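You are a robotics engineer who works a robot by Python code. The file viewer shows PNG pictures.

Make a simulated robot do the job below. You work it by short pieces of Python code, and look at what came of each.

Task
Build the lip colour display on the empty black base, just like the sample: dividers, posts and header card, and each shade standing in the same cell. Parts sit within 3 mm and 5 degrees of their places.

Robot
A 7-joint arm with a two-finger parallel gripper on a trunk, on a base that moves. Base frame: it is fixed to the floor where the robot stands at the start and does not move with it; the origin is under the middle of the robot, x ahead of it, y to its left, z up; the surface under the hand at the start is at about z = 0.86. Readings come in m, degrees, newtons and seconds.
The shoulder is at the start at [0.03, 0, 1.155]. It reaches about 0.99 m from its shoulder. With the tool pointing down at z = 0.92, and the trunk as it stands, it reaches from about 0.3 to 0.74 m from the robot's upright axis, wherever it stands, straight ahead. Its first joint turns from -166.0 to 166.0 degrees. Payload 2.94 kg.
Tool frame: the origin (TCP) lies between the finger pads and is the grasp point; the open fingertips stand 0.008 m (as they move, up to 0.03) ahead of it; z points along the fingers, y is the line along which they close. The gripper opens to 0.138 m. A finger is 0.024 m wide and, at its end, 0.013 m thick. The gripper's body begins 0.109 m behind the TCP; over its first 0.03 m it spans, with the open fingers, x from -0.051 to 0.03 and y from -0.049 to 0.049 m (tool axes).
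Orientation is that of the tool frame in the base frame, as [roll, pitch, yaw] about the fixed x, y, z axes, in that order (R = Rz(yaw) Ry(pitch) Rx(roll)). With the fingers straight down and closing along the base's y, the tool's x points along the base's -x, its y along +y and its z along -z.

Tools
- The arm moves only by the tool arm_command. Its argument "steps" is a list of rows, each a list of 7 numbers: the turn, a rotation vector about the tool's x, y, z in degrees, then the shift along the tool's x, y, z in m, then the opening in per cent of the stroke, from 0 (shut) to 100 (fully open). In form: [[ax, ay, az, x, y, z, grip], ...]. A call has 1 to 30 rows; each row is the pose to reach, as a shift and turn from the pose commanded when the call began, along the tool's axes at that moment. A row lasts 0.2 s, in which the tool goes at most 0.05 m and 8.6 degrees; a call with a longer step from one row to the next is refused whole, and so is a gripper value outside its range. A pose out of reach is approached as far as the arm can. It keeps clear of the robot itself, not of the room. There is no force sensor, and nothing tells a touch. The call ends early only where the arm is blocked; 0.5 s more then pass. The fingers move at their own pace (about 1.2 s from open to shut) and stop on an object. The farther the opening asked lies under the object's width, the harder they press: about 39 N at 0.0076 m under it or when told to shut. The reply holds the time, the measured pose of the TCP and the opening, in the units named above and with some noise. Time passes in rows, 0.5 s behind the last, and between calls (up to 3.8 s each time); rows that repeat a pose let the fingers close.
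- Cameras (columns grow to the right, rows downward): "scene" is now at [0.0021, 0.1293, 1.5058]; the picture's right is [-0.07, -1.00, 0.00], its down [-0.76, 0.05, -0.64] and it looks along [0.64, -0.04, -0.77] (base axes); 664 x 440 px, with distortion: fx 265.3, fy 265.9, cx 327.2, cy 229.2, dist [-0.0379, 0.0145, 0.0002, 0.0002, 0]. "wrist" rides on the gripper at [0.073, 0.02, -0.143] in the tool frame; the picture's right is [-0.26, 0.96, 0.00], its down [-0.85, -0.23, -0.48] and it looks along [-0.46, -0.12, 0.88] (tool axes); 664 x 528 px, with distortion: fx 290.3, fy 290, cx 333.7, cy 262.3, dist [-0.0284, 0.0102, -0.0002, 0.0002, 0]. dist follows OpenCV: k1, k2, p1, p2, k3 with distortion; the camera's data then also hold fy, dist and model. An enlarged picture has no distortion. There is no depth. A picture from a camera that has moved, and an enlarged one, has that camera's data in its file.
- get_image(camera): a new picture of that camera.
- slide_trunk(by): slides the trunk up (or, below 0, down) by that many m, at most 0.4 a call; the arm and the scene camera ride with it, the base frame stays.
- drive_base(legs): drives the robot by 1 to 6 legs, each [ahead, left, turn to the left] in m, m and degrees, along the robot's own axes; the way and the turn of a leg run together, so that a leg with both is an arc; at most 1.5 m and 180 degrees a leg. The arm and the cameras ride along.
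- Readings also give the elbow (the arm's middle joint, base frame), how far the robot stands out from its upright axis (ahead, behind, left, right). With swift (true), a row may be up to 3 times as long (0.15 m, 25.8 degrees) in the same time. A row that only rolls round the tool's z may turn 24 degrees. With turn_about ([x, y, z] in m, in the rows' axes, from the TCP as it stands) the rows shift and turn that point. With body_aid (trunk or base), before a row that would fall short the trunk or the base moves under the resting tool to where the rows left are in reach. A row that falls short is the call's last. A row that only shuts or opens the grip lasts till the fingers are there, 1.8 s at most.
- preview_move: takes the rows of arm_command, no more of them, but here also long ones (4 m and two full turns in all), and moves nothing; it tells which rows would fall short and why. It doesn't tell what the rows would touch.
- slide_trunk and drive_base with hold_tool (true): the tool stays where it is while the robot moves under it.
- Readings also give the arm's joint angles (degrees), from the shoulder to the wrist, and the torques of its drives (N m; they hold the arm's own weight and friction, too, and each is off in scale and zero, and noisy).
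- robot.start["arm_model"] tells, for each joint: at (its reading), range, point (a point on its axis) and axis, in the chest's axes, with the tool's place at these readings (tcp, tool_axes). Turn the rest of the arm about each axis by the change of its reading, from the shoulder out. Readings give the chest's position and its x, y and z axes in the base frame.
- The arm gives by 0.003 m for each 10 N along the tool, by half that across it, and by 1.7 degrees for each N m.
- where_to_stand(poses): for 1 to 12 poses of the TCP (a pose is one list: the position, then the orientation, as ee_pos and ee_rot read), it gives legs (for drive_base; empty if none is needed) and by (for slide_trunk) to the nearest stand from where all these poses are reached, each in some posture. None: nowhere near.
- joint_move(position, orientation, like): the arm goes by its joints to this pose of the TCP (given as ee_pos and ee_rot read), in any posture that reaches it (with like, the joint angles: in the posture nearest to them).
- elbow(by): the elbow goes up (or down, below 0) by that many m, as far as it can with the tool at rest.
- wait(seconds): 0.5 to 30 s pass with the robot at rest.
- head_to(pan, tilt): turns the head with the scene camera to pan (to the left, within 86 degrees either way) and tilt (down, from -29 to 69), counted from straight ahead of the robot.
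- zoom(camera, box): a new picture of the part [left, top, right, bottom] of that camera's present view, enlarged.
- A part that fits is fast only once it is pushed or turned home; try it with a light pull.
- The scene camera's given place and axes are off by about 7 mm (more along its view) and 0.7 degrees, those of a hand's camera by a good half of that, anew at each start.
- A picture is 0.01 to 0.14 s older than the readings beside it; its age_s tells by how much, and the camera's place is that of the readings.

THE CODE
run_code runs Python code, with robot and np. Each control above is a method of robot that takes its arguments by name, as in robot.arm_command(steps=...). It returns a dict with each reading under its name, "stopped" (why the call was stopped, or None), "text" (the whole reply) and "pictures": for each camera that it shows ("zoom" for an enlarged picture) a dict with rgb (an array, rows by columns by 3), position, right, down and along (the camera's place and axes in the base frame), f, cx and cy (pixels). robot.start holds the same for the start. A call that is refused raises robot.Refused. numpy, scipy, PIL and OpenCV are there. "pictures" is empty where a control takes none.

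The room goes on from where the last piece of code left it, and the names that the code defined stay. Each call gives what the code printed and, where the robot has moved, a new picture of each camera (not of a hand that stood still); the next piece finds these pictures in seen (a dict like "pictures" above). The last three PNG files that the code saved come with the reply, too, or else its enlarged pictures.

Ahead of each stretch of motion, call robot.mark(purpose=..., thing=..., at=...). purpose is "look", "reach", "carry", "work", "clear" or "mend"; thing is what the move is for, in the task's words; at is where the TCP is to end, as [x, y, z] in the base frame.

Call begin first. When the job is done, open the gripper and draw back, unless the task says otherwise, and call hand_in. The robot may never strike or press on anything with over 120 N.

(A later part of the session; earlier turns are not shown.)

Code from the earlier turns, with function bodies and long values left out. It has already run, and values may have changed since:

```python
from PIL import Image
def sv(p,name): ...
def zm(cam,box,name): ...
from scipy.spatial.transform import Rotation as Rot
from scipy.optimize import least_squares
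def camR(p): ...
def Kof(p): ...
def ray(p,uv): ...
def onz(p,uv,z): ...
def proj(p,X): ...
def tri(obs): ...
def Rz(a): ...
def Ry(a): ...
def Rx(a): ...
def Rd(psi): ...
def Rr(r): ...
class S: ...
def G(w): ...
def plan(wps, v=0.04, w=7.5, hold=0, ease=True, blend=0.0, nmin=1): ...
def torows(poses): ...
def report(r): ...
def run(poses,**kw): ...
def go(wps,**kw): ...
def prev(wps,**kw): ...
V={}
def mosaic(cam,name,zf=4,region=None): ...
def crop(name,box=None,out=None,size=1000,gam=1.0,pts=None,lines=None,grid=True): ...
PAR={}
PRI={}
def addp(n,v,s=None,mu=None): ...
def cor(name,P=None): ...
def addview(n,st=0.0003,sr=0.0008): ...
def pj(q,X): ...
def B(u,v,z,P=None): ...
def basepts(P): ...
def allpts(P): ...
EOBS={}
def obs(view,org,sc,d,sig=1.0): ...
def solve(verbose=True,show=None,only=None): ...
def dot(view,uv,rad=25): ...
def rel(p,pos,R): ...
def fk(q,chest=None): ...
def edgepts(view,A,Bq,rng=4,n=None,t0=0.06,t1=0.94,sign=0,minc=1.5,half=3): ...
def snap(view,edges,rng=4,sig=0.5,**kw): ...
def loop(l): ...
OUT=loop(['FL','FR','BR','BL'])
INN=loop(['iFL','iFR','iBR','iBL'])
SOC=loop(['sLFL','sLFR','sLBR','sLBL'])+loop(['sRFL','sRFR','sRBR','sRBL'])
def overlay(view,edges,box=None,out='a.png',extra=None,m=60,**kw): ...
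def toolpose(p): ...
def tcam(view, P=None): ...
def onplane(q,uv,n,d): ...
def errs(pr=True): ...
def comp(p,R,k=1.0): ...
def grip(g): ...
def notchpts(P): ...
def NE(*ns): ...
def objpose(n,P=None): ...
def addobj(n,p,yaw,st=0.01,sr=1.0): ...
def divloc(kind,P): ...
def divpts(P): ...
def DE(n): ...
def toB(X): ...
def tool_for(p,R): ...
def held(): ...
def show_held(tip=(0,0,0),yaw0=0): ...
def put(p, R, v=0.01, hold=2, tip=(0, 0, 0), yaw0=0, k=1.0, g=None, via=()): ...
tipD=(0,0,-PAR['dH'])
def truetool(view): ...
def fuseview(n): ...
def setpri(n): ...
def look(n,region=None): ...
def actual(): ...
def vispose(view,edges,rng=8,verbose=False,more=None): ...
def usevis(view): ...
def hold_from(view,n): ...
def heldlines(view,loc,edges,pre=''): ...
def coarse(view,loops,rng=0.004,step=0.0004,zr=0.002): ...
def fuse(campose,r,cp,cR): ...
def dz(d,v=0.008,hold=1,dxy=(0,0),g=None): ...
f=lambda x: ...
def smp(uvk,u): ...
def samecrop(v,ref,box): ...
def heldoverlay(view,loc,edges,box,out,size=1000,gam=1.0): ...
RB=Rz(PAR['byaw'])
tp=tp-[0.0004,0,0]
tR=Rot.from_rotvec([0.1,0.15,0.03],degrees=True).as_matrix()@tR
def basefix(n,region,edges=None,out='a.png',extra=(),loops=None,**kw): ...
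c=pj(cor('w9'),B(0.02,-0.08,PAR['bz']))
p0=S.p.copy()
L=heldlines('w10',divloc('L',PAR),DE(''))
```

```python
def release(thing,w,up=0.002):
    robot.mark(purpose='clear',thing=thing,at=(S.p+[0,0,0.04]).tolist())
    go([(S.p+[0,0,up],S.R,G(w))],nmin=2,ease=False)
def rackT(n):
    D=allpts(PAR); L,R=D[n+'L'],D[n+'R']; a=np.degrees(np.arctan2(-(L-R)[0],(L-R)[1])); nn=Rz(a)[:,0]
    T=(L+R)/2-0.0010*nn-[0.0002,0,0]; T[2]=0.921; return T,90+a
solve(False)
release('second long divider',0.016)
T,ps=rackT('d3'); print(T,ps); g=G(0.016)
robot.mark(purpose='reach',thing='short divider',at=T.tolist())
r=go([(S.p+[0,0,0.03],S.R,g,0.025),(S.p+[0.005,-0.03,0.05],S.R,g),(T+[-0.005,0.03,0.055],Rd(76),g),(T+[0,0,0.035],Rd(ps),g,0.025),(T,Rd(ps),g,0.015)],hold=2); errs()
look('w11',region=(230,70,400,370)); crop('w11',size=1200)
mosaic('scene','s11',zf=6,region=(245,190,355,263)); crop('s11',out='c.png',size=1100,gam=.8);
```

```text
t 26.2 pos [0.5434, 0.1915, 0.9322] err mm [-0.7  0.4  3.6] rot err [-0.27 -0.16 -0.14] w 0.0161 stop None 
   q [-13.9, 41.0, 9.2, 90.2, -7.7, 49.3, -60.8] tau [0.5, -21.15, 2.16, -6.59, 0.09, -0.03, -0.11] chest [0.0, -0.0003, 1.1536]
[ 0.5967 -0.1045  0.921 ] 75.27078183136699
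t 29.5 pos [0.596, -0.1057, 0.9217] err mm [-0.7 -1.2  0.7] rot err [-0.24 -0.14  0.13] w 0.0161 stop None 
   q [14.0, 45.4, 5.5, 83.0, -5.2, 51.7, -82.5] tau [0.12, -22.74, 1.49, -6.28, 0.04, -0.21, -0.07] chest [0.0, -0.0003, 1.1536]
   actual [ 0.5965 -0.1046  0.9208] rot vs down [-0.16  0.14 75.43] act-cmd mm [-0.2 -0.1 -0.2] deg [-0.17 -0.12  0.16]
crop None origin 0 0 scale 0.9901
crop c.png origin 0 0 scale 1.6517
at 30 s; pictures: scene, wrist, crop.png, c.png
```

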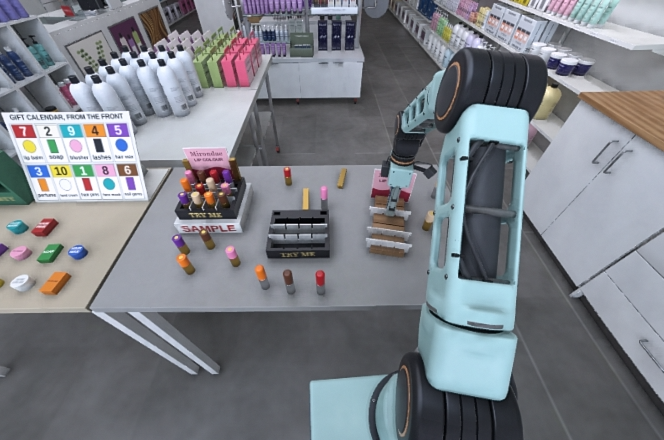

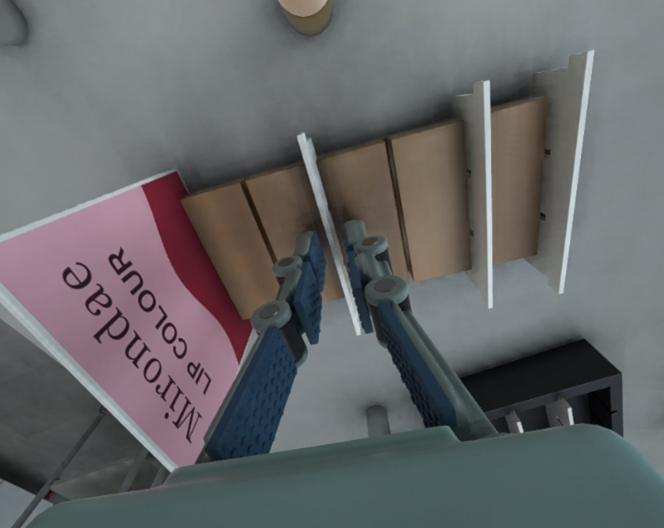

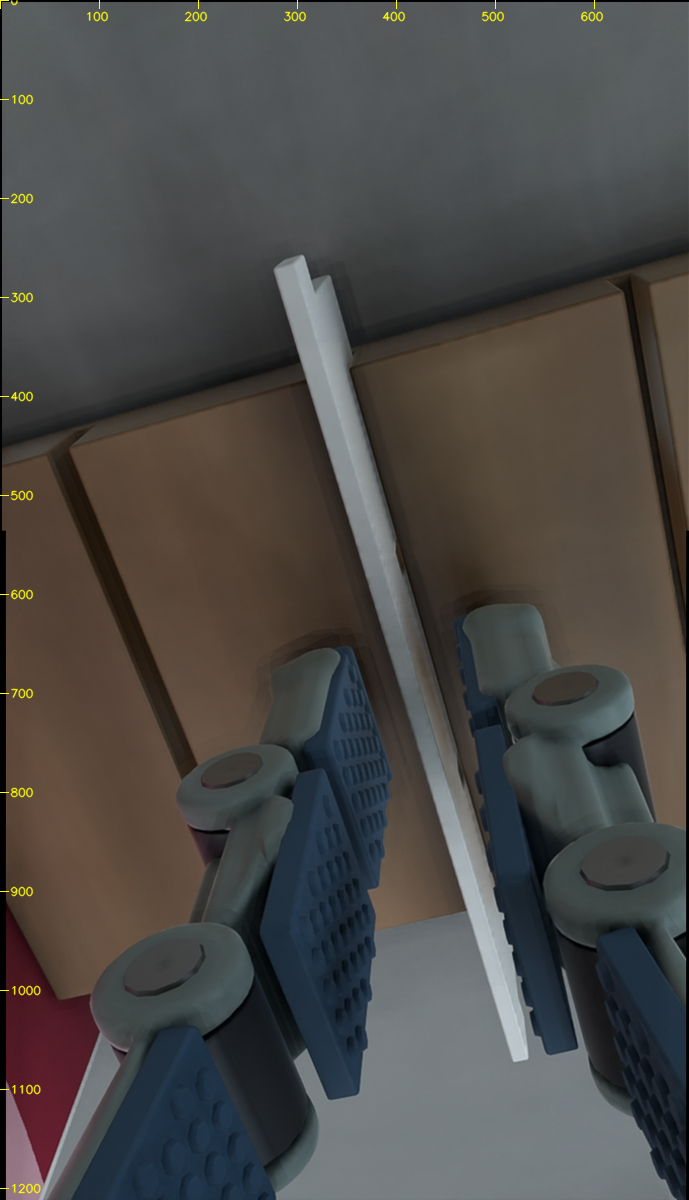

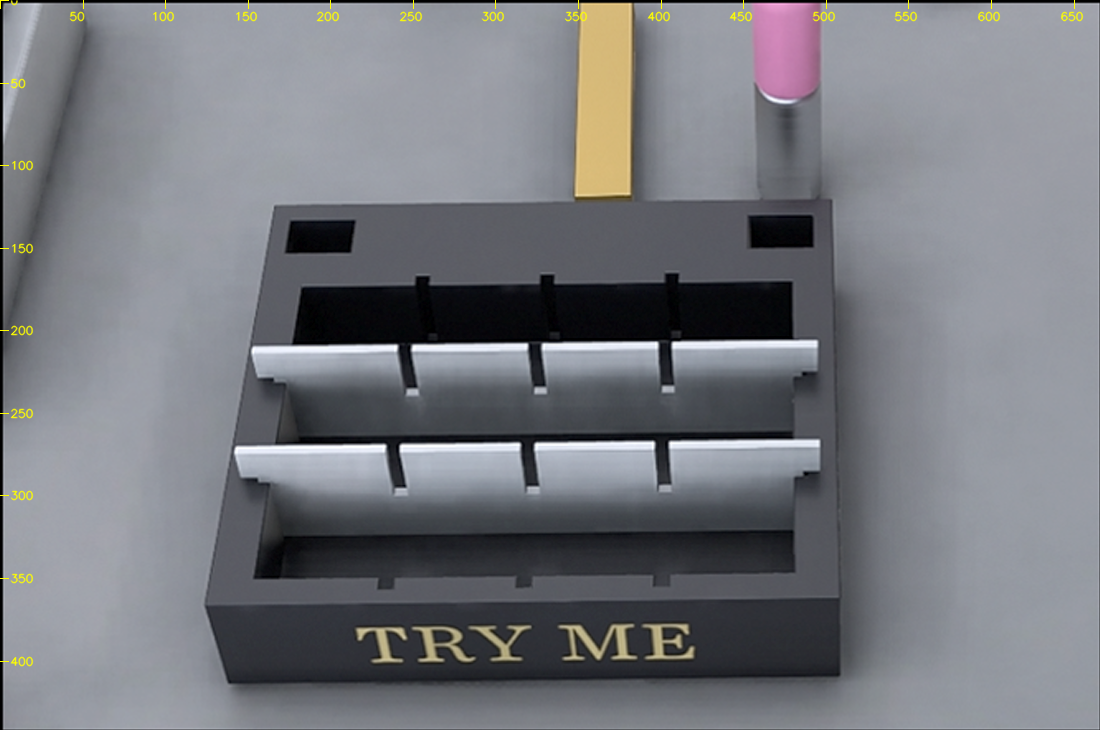

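```python
grip(0)
look('w12',region=(230,70,400,370))
PAR['dSe']=PAR['dLe']-0.02; PAR['dSb']=PAR['dLb']-0.02; PRI['dSe']=(PAR['dSe'],0.0002); PRI['dSb']=(PAR['dSb'],0.0002)
def two(v,b1,b2,loc,out,sc=4):
    a=heldoverlay(v,loc,DE(''),b1,False,size=sc*(b1[3]-b1[1])); b=heldoverlay(v,loc,DE(''),b2,False,size=sc*(b2[3]-b2[1]))
    Image.fromarray(np.hstack([a,b])).save(out)
two('w11',(240,230,400,430),(440,900,600,1100),divloc('S',PAR),'a.png')
two('w12',(240,230,400,430),(440,900,600,1100),divloc('S',PAR),'b.png')
```

```text
t 30.3 pos [0.5959, -0.1055, 0.9217] err mm [-0.8 -1.   0.7] rot err [-0.24 -0.14 -0.17] w 0.0028 stop None 
   q [14.0, 45.4, 5.4, 83.0, -5.1, 51.7, -82.1] tau [0.45, -22.05, 1.44, -6.83, 0.01, -0.16, -0.07] chest [0.0, -0.0003, 1.1536]
crop False origin 240 230 scale 4.0
crop False origin 440 900 scale 4.0
crop False origin 240 230 scale 4.0
crop False origin 440 900 scale 4.0
at 30 s; pictures: scene, wrist, a.png, b.png
```

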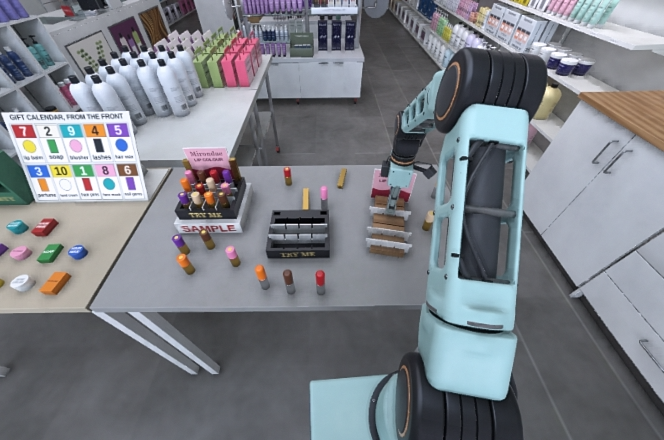

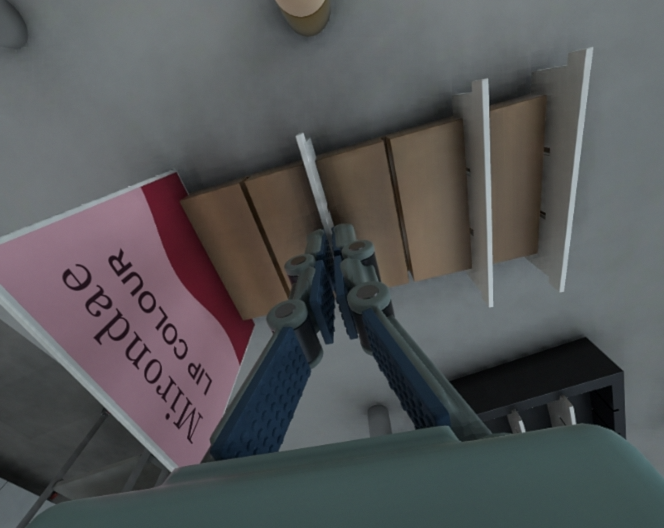

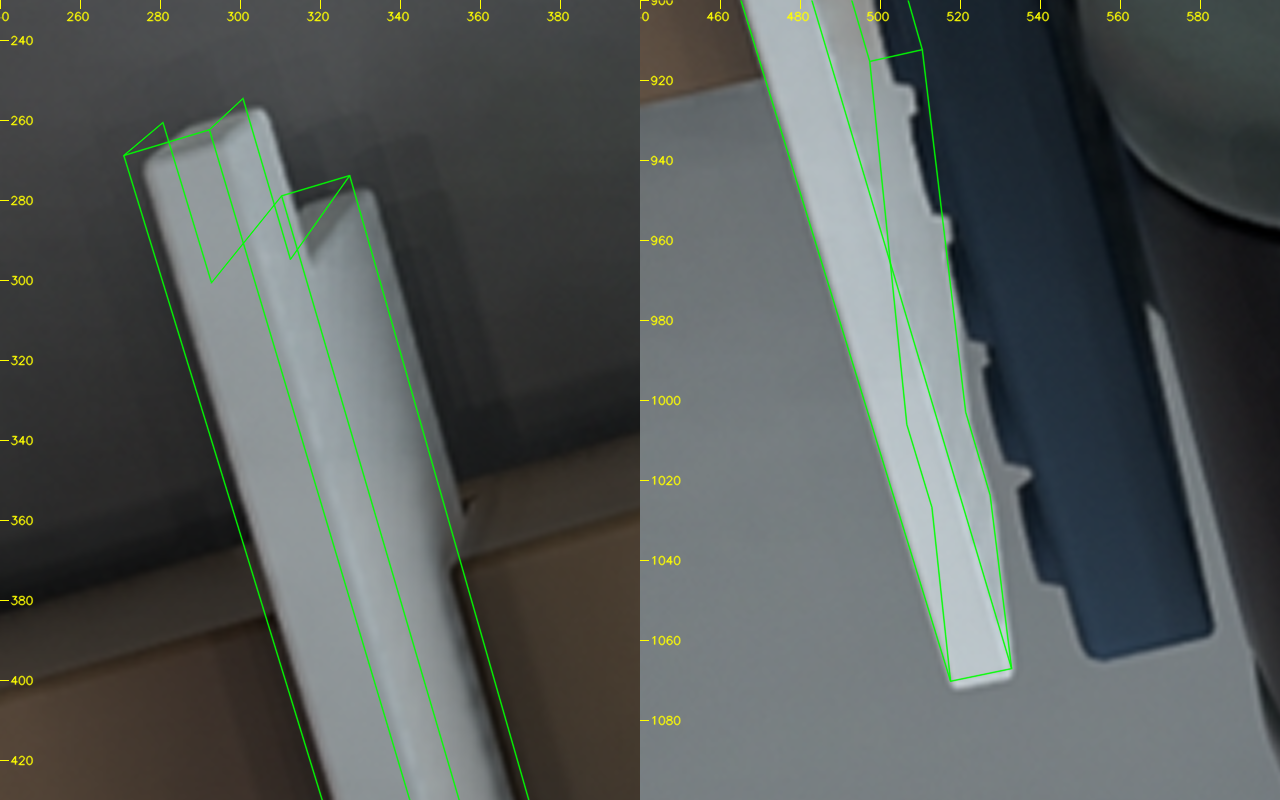

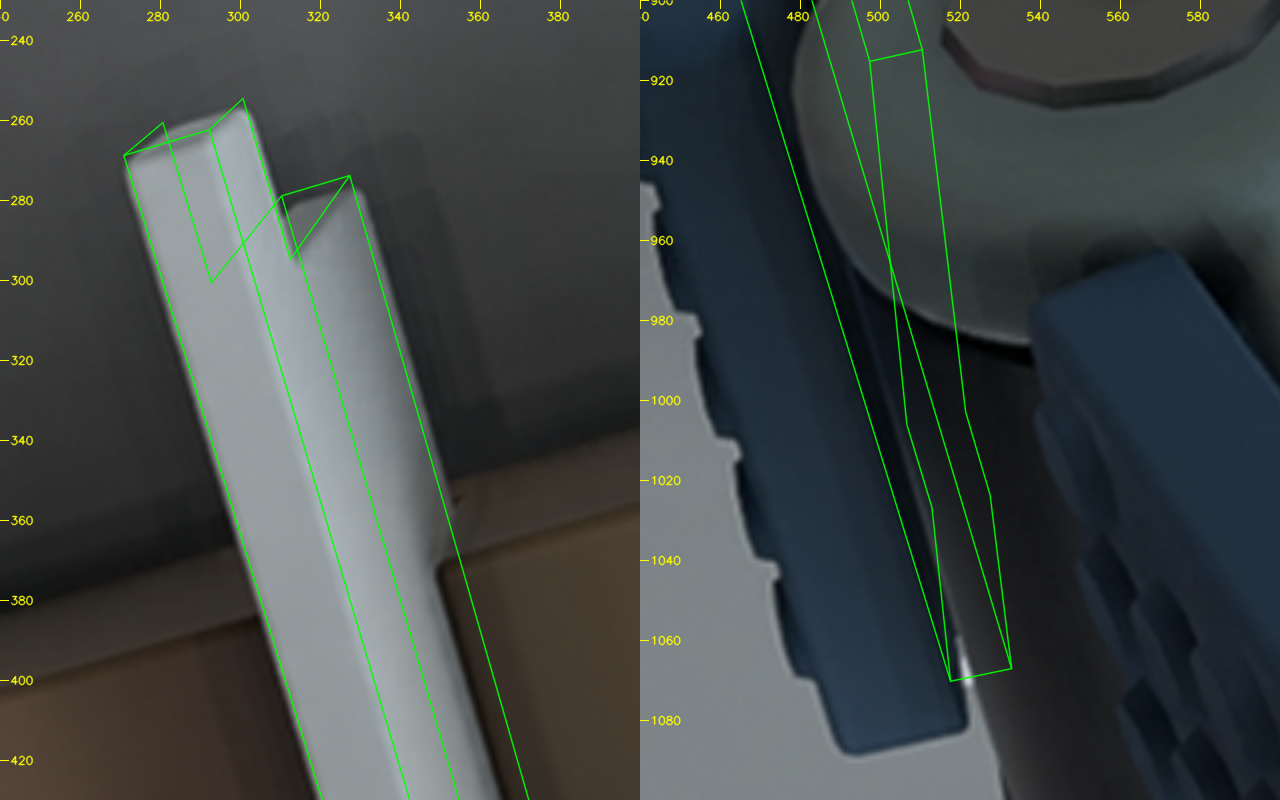

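```python
def fitheld(view,picks,loc,sp=(0.001,0.0003,0.0005),sr=(0.1,0.3,0.1),sig=1.0):
    q=tcam(view); hp,hR=S.hp.copy(),S.hR.copy()
    def f(x):
        p=hp+x[:3]; R=Rot.from_rotvec(x[3:],degrees=True).as_matrix()@hR
        return np.concatenate([(pj(q,p+R@np.array(loc[k]))-np.array(uv))/sig for k,uv in picks.items()]+[x[:3]/sp,x[3:]/sr])
    so=least_squares(f,np.zeros(6),x_scale=[1e-3]*3+[.3]*3); x=so.x
    S.hp=hp+x[:3]; S.hR=Rot.from_rotvec(x[3:],degrees=True).as_matrix()@hR
    print('held',(S.hp*1000).round(2),'changed',(x[:3]*1000).round(2),x[3:].round(2),'res',so.fun[:-6].round(1))
HL=(S.hp.copy(),S.hR.copy())
o=lambda x,y:np.array([240,230])+np.array([x,y])/4
fitheld('w12',dict(RBt=o(123,166),RFe=o(249,108),RFb=o(360,186),RFi=o(297,267),LBt=(518.5,1072)),divloc('S',PAR))
RB=Rz(PAR['byaw']); RS=RB@Rz(-90)
tp,tR=tool_for(B(0.0002,0.0402,PAR['bz']+0.0154+PAR['dH']),RS)
robot.mark(purpose='carry',thing='short divider',at=[*tp[:2],0.929])
r=go([(S.p+[0,0,0.03],S.R,0,0.02),(S.p+[-0.004,0,0.06],S.R,0,0.03),((0.55,-0.02,0.995),Rd(62),0),(tp+[0,-0.02,0.025],tR,0),(tp+[0,0,0.014],tR,0,0.02),(tp,tR,0,0.012)],hold=3); errs()
basefix('w13',(130,40,500,400),edges=OUT+INN+SOC); show_held(tipD,-90)
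L=heldlines('w13',divloc('S',PAR),DE(''))
overlay('w13',OUT+INN+SOC+NE('F0','F1','F2')+L,gam=.7,size=1400,out='a.png')
mosaic('scene','s13',zf=6,region=(245,190,355,263)); crop('s13',out='c.png',size=1100,gam=.8);
```

```text
held [ 0.03  0.46 13.24] changed [-0.31  0.07 -0.02] [-0.06 -0.13 -0.01] res [ 1.5 -0.3 -0.2  0.  -1.2 -0.2 -0.4  0.4 -0.1  0.1]
t 34.6 pos [0.5257, 0.2331, 0.9711] err mm [-0.3  1.4 -0.1] rot err [-0.05  0.15  0.1 ] w 0.0028 stop None 
   q [-30.4, 37.2, -7.4, 89.1, 5.4, 54.0, 24.5] tau [0.1, -20.41, 0.04, -7.0, 0.01, -0.07, -0.07] chest [0.0, -0.0003, 1.1543]
   actual [0.5257 0.2322 0.9713] rot vs down [-0.12 -0.12 -3.25] act-cmd mm [-0.3  0.5  0.1] deg [-0.07  0.12  0.05]
coarse [-0.6 -0.6  0. ] 22.6
15 edges rms edges 1.3615279481212996
  bigE ('w13', 'sRBL', 'sRFL') [-1.8009 -1.9105]
w13_tx -0.0006±0.0001; w13_ty -0.0005±0.0001; w13_tz -0.0002±0.0001
   vision [0.5251 0.2317 0.9711] act-cmd mm [-0.9 -0.  -0.1] deg [-0.02  0.11  0.09]
   held tip in base frame mm [-0.75 40.09 15.35] rot [-0.03  0.11  0.09]
crop a.png origin -42 208 scale 1.0998
crop c.png origin 0 0 scale 1.6517
at 35 s; pictures: scene, wrist, a.png, c.png
```

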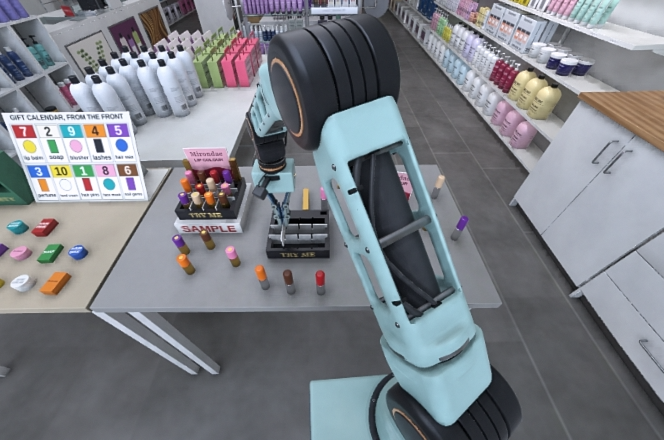

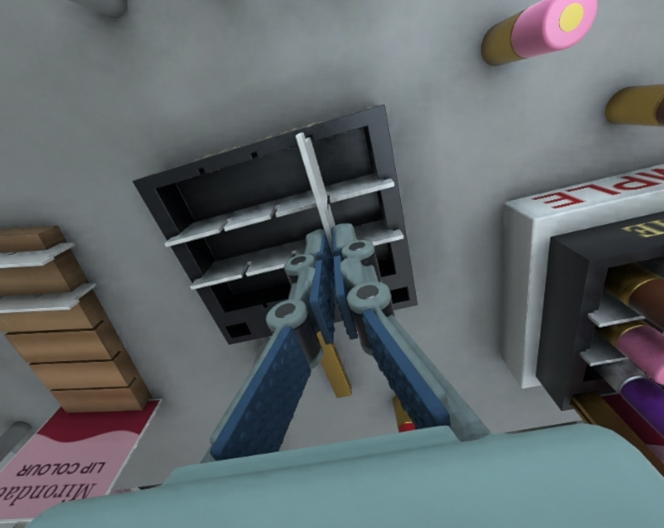

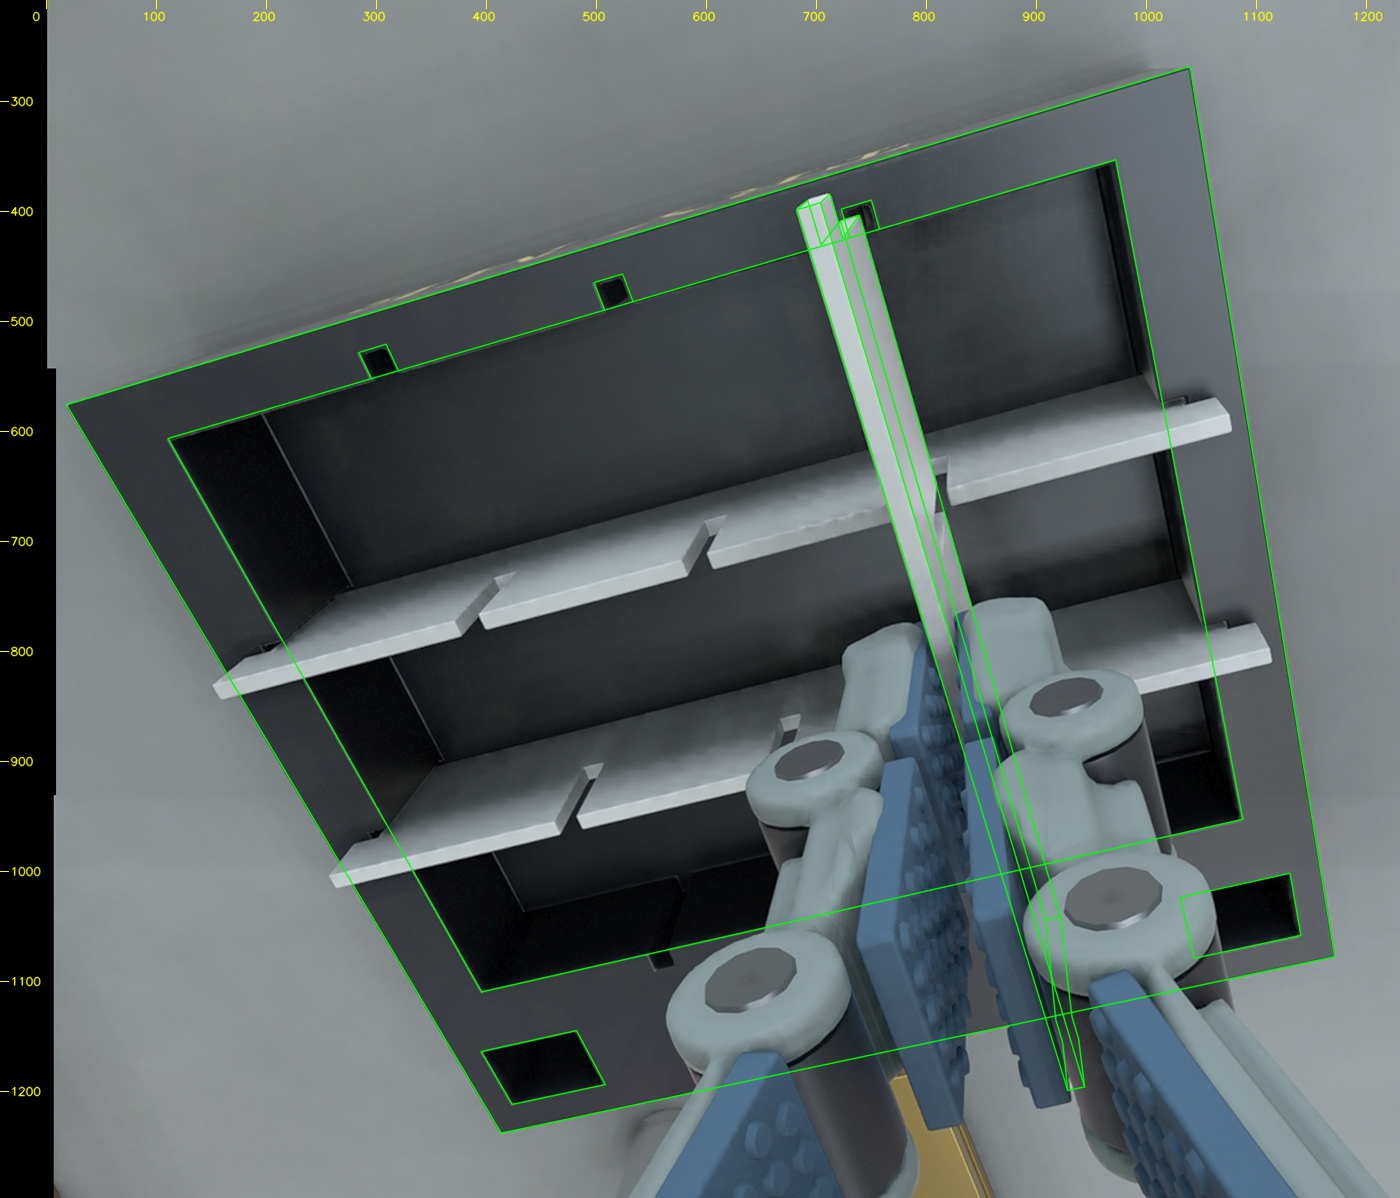

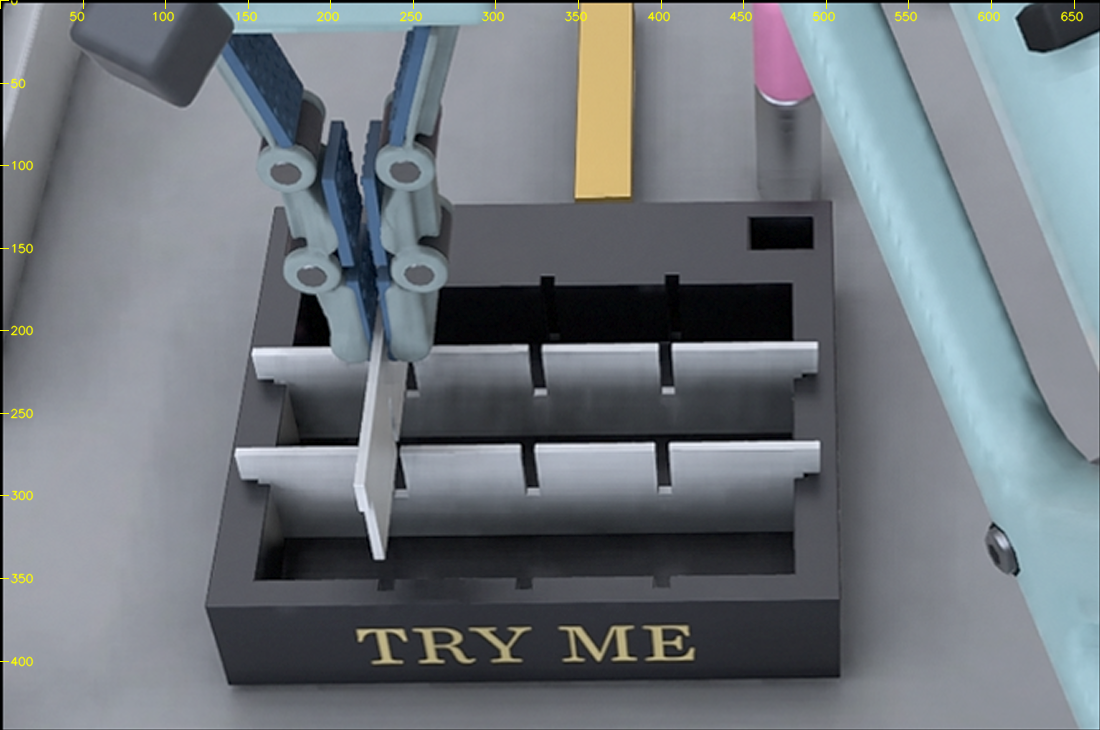

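```python
q=cor('w13'); f=lambda uv:(toB(onz(q,np.array([-42,208])+np.array(uv)/1.0998,PAR['bz']+0.0124))*1000).round(1)
for n,uv in dict(R=(221,699),Rf=(213,686),L=(1232,430),Lf=(1229,414),s1=(458,638),s2=(484,629),s3=(685,576),s4=(713,568),s6=(952,505),bR=(337,887),bRf=(330,876),bL=(1271,661),b1=(558,834),b2=(583,828)).items(): print(n,f(uv))
show_held(tipD,-90)
```

```text
R [-18.1 -86.   12.4]
Rf [-20.6 -86.   12.4]
L [-18.3  87.2  12.4]
Lf [-20.9  87.1  12.4]
s1 [-17.8 -42.2  12.4]
s2 [-18.2 -37.4  12.4]
s3 [-18.1  -2.1  12.4]
s4 [-18.2   2.8  12.4]
s6 [-18.2  42.7  12.4]
bR [ 21.6 -85.6  12.4]
bRf [ 19.1 -85.7  12.4]
bL [21.5 87.2 12.4]
b1 [ 21.7 -41.7  12.4]
b2 [ 21.7 -36.9  12.4]
   held tip in base frame mm [-0.75 40.09 15.35] rot [-0.03  0.11  0.09]
at 35 s; pictures: none, as the robot has not moved
```

```python
p0=S.p.copy()
r=go([(p0+[0.0009,0,-0.002],S.R,0,0.003),(p0+[0.0008,0,-0.0445],S.R,0,0.008)],hold=2,ease=False)
basefix('w14',(100,30,500,400),edges=OUT+INN+SOC[:3]); show_held(tipD,-90)
L=heldlines('w14',divloc('S',PAR),DE(''))
overlay('w14',OUT+INN+SOC+L,gam=.7,size=1200,out='a.png')
mosaic('scene','s14',zf=6,region=(245,190,355,263)); crop('s14',out='c.png',size=1100,gam=.8);
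```

```text
t 36.5 pos [0.5263, 0.2326, 0.95] err mm [-0.5  0.9 23.3] rot err [ 0.39 -0.88  0.  ] w 0.0028 stop None 
   q [-30.1, 39.3, -7.1, 90.0, 5.7, 50.2, 24.3] tau [1.66, 4.01, 0.36, 2.76, -0.23, -2.58, -0.13] chest [-0.0036, -0.0009, 1.1554]
coarse [-0.6  0.6  2. ] 11.4
5 edges rms edges 2.338893696433162
  bigE ('w14', 'BL', 'FL') [-1.6974 -1.3775]
  bigE ('w14', 'iFL', 'iFR') [ 1.9265 -0.6115]
  bigE ('w14', 'iBL', 'iFL') [0.9422 1.9327]
w14_tx -0.0005±0.0001; w14_ty 0.0006±0.0001; w14_tz 0.0013±0.0002
   vision [0.526  0.2329 0.942 ] act-cmd mm [-0.8  1.2 15.3] deg [ 0.37 -0.69 -0.02]
   held tip in base frame mm [  0.77  41.82 -13.72] rot [ 0.41 -0.67 -0.02]
crop a.png origin -59 240 scale 0.8339
crop c.png origin 0 0 scale 1.6517
at 37 s; pictures: scene, wrist, a.png, c.png
```

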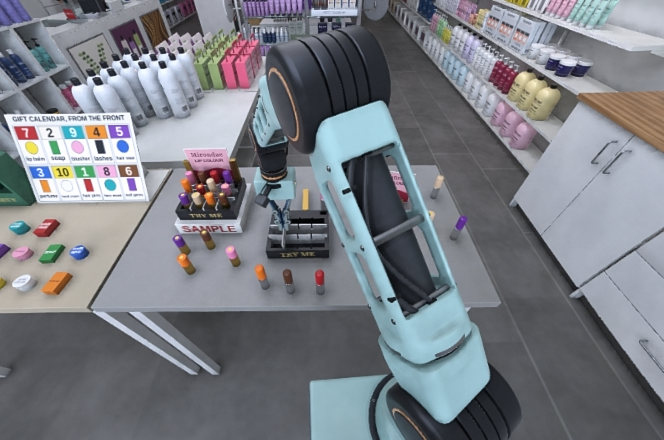

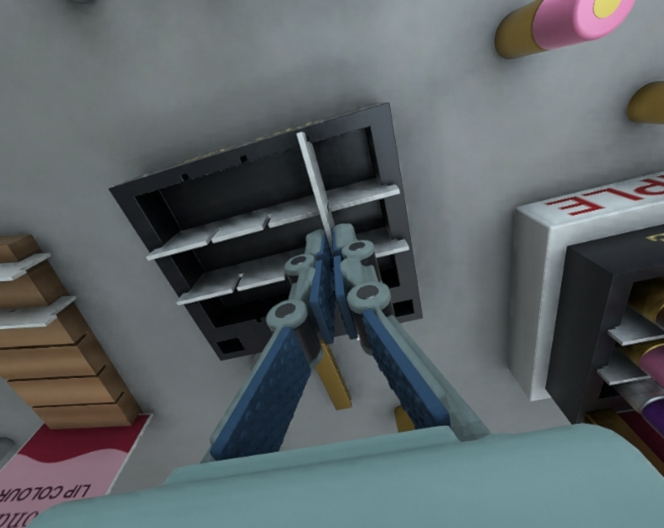

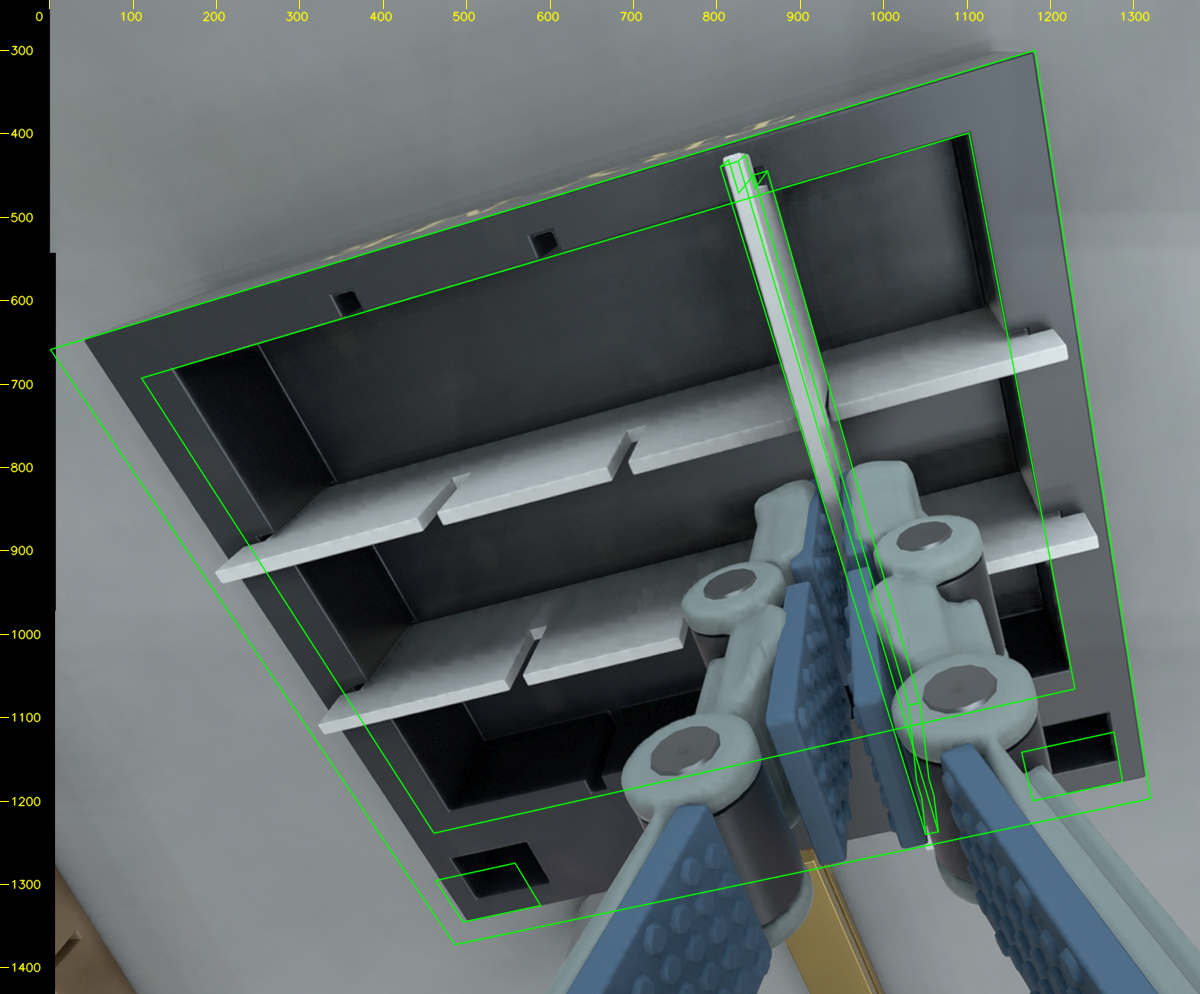

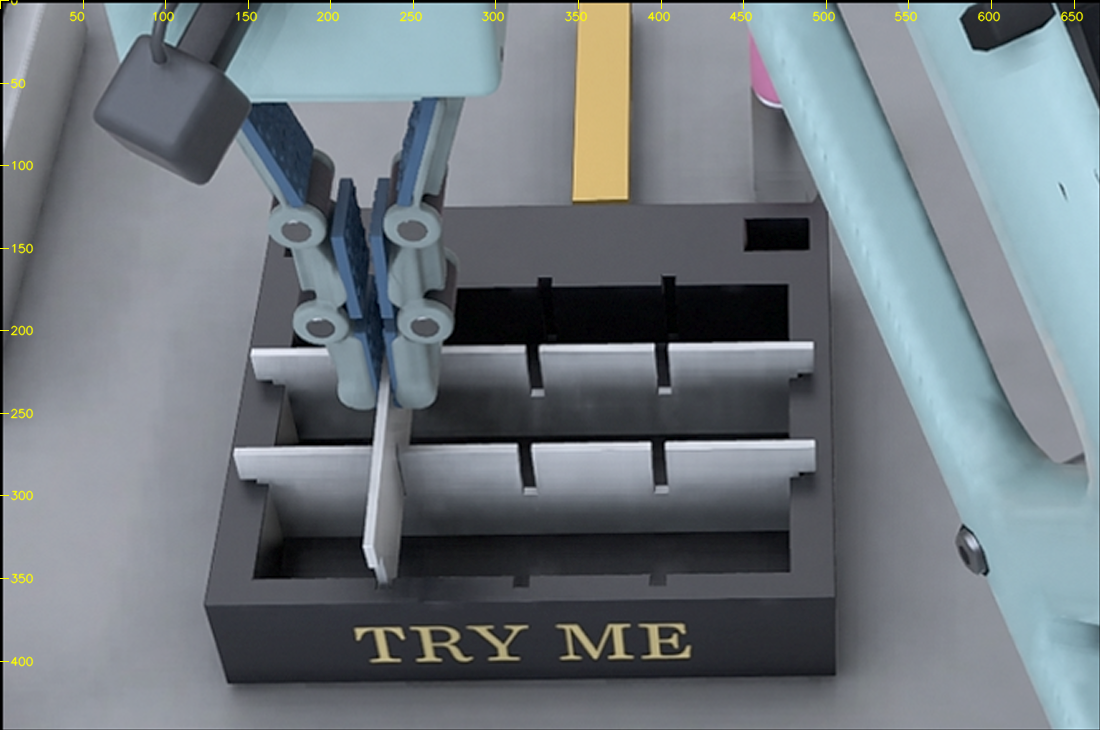

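```python
def fuse(campose,r,cp,cR):
    p1,R1=campose; ps=[p1,np.array(r['ee_pos']),cp]; Rs=Rot.from_matrix(np.array([R1,Rr(r),cR]))
    free=np.linalg.norm((p1+r['ee_pos'])/2-cp)<0.002
    return np.average(ps,0,[1,1,1.3*free]),Rs.mean([1,1,.4*free]).as_matrix()
def refuse(n):
    V[n].update(V[n].pop('raw')); fuseview(n); addview(n); setpri(n)
    for k in [k for k in EOBS if k[0]==n]: del EOBS[k]
refuse('w14'); coarse('w14',[OUT,SOC[:4],SOC[4:]],rng=0.003); vispose('w14',OUT+INN+SOC[:3],rng=3); usevis('w14')
L=heldlines('w14',divloc('S',PAR),DE(''))
overlay('w14',OUT+INN+SOC+NE('F0')+L,box=(760,400,1000,780),gam=.7,size=1140,out='a.png')
overlay('w14',OUT+INN+SOC+L,box=(950,1150,1150,1330),gam=.7,size=800,out='b.png')
crop('s14',(170,180,310,380),out='c.png',size=1200,gam=.8);
```

```text
coarse [-1.  -0.6  0. ] 23.0
9 edges rms edges 1.8308093110323502
  bigE ('w14', 'FR', 'BR') [0.7831 1.3471]
  bigE ('w14', 'iFL', 'iFR') [-2.264 -1.896]
w14_tx -0.0010±0.0001; w14_ty -0.0009±0.0001; w14_tz 0.0000±0.0001
   vision [0.5252 0.2318 0.9498] act-cmd mm [-1.5  0.1 23.1] deg [ 0.45 -0.92 -0.02]
crop a.png origin 760 400 scale 3.0
crop b.png origin 950 1150 scale 4.0
crop c.png origin 170 180 scale 6.0
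at 37 s; pictures: a.png, b.png, c.png
```

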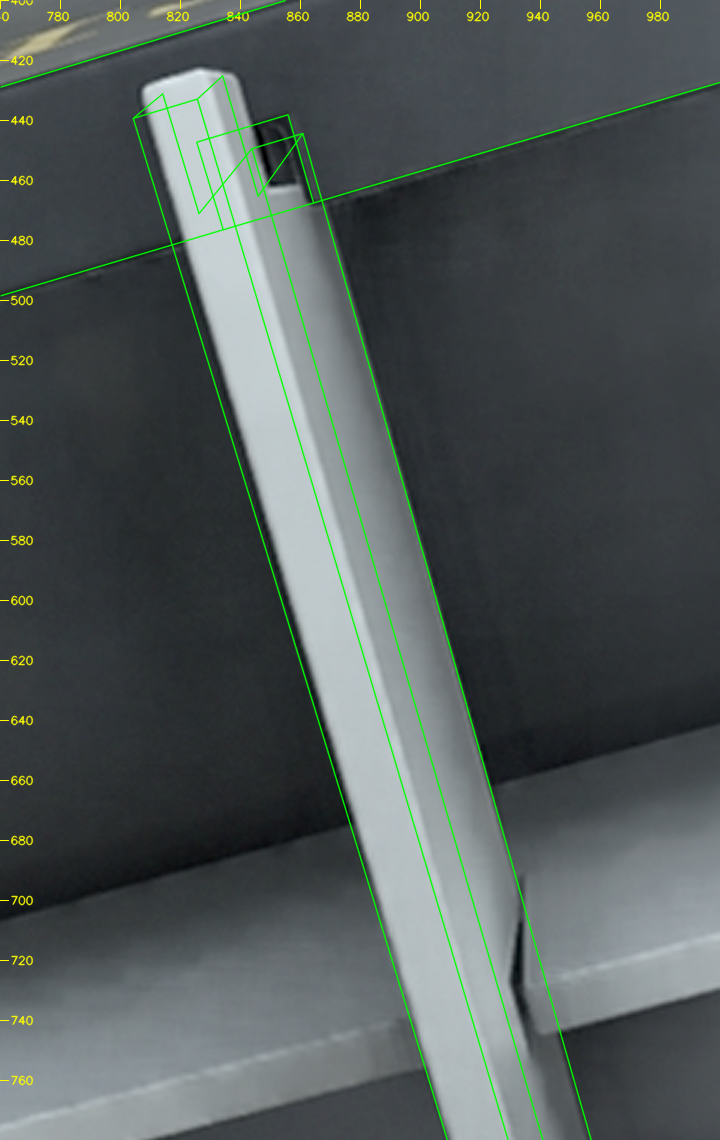

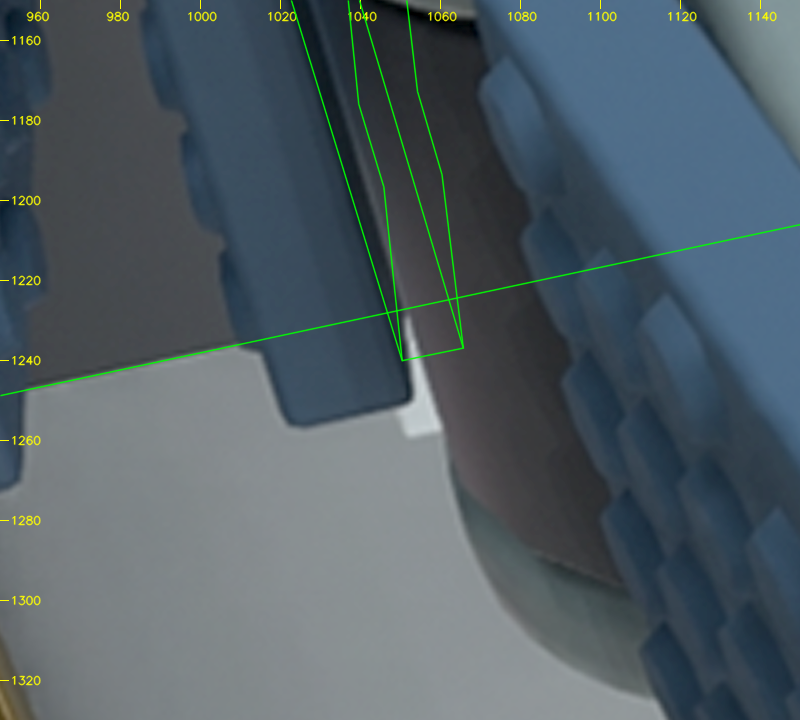

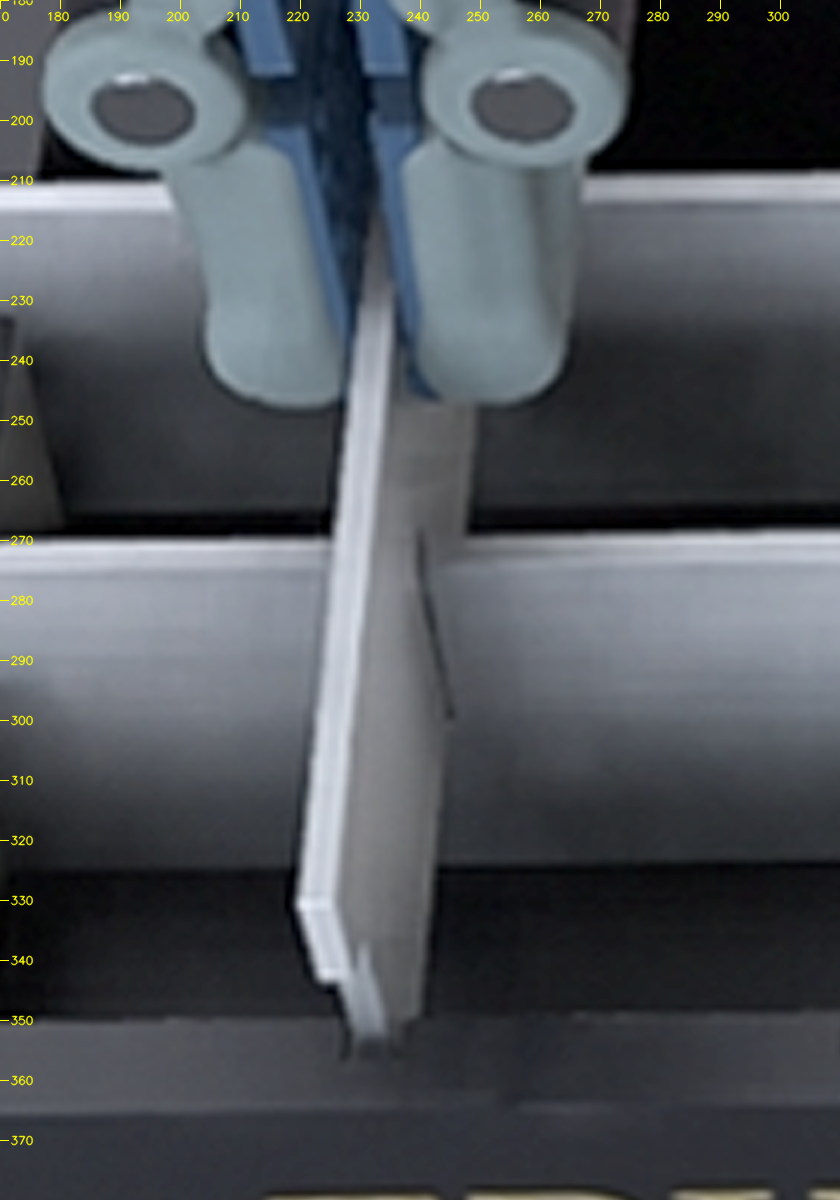

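```python
robot.mark(purpose='mend',thing='short divider',at=[S.p[0]-0.0005,S.p[1],0.9525])
r=go([(np.array([S.p[0]-0.0005,S.p[1],0.9525]),S.R,0)],v=0.012,hold=3); errs()
basefix('w15',(100,30,500,400),edges=OUT+INN+SOC[:3])
L=heldlines('w15',divloc('S',PAR),DE(''))
overlay('w15',OUT+INN+SOC+NE('F0','F1','F2','B2'),gam=.7,size=1300,out='a.png')
a=crop('w15',(780,400,940,600),out=False,size=800); b=crop('w15',(970,1100,1130,1300),out=False,size=800); Image.fromarray(np.hstack([a,b])).save('b.png')
mosaic('scene','s15',zf=6,region=(245,190,355,263)); crop('s15',(170,150,330,380),out='c.png',size=1150,gam=.8);
```

```text
t 38.0 pos [0.5241, 0.2316, 0.9546] err mm [-2.2 -0.1  2.1] rot err [ 0.03 -0.16 -0.  ] w 0.0028 stop None 
   q [-30.0, 38.6, -7.1, 89.9, 5.5, 51.6, 24.3] tau [0.13, -20.87, 0.04, -6.33, 0.0, -0.17, -0.09] chest [0.0013, 0.0009, 1.1556]
   actual [0.5258 0.2315 0.9533] rot vs down [-0.04 -0.24 -3.29] act-cmd mm [-0.4 -0.2  0.8] deg [-0.   -0.    0.01]
coarse [-0.2 -0.2  0. ] 23.1
9 edges rms edges 2.0446033825900347
  bigE ('w15', 'FR', 'BR') [0.8379 1.3536]
  bigE ('w15', 'iFL', 'iFR') [-2.306  -2.0034]
  bigE ('w15', 'iBL', 'iFL') [-1.9804  0.2738]
  prior w14_tx -0.00105 -2.6
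  prior w14_ty -0.00088 -2.2
w15_tx -0.0002±0.0001; w15_ty -0.0004±0.0001; w15_tz -0.0001±0.0001
   vision [0.5256 0.2311 0.9532] act-cmd mm [-0.6 -0.6  0.7] deg [ 0.07 -0.09 -0.  ]
crop a.png origin 10 241 scale 0.951
crop False origin 780 400 scale 4.0
crop False origin 970 1100 scale 4.0
crop c.png origin 170 150 scale 5.0
at 38 s; pictures: scene, wrist, a.png, b.png, c.png
```

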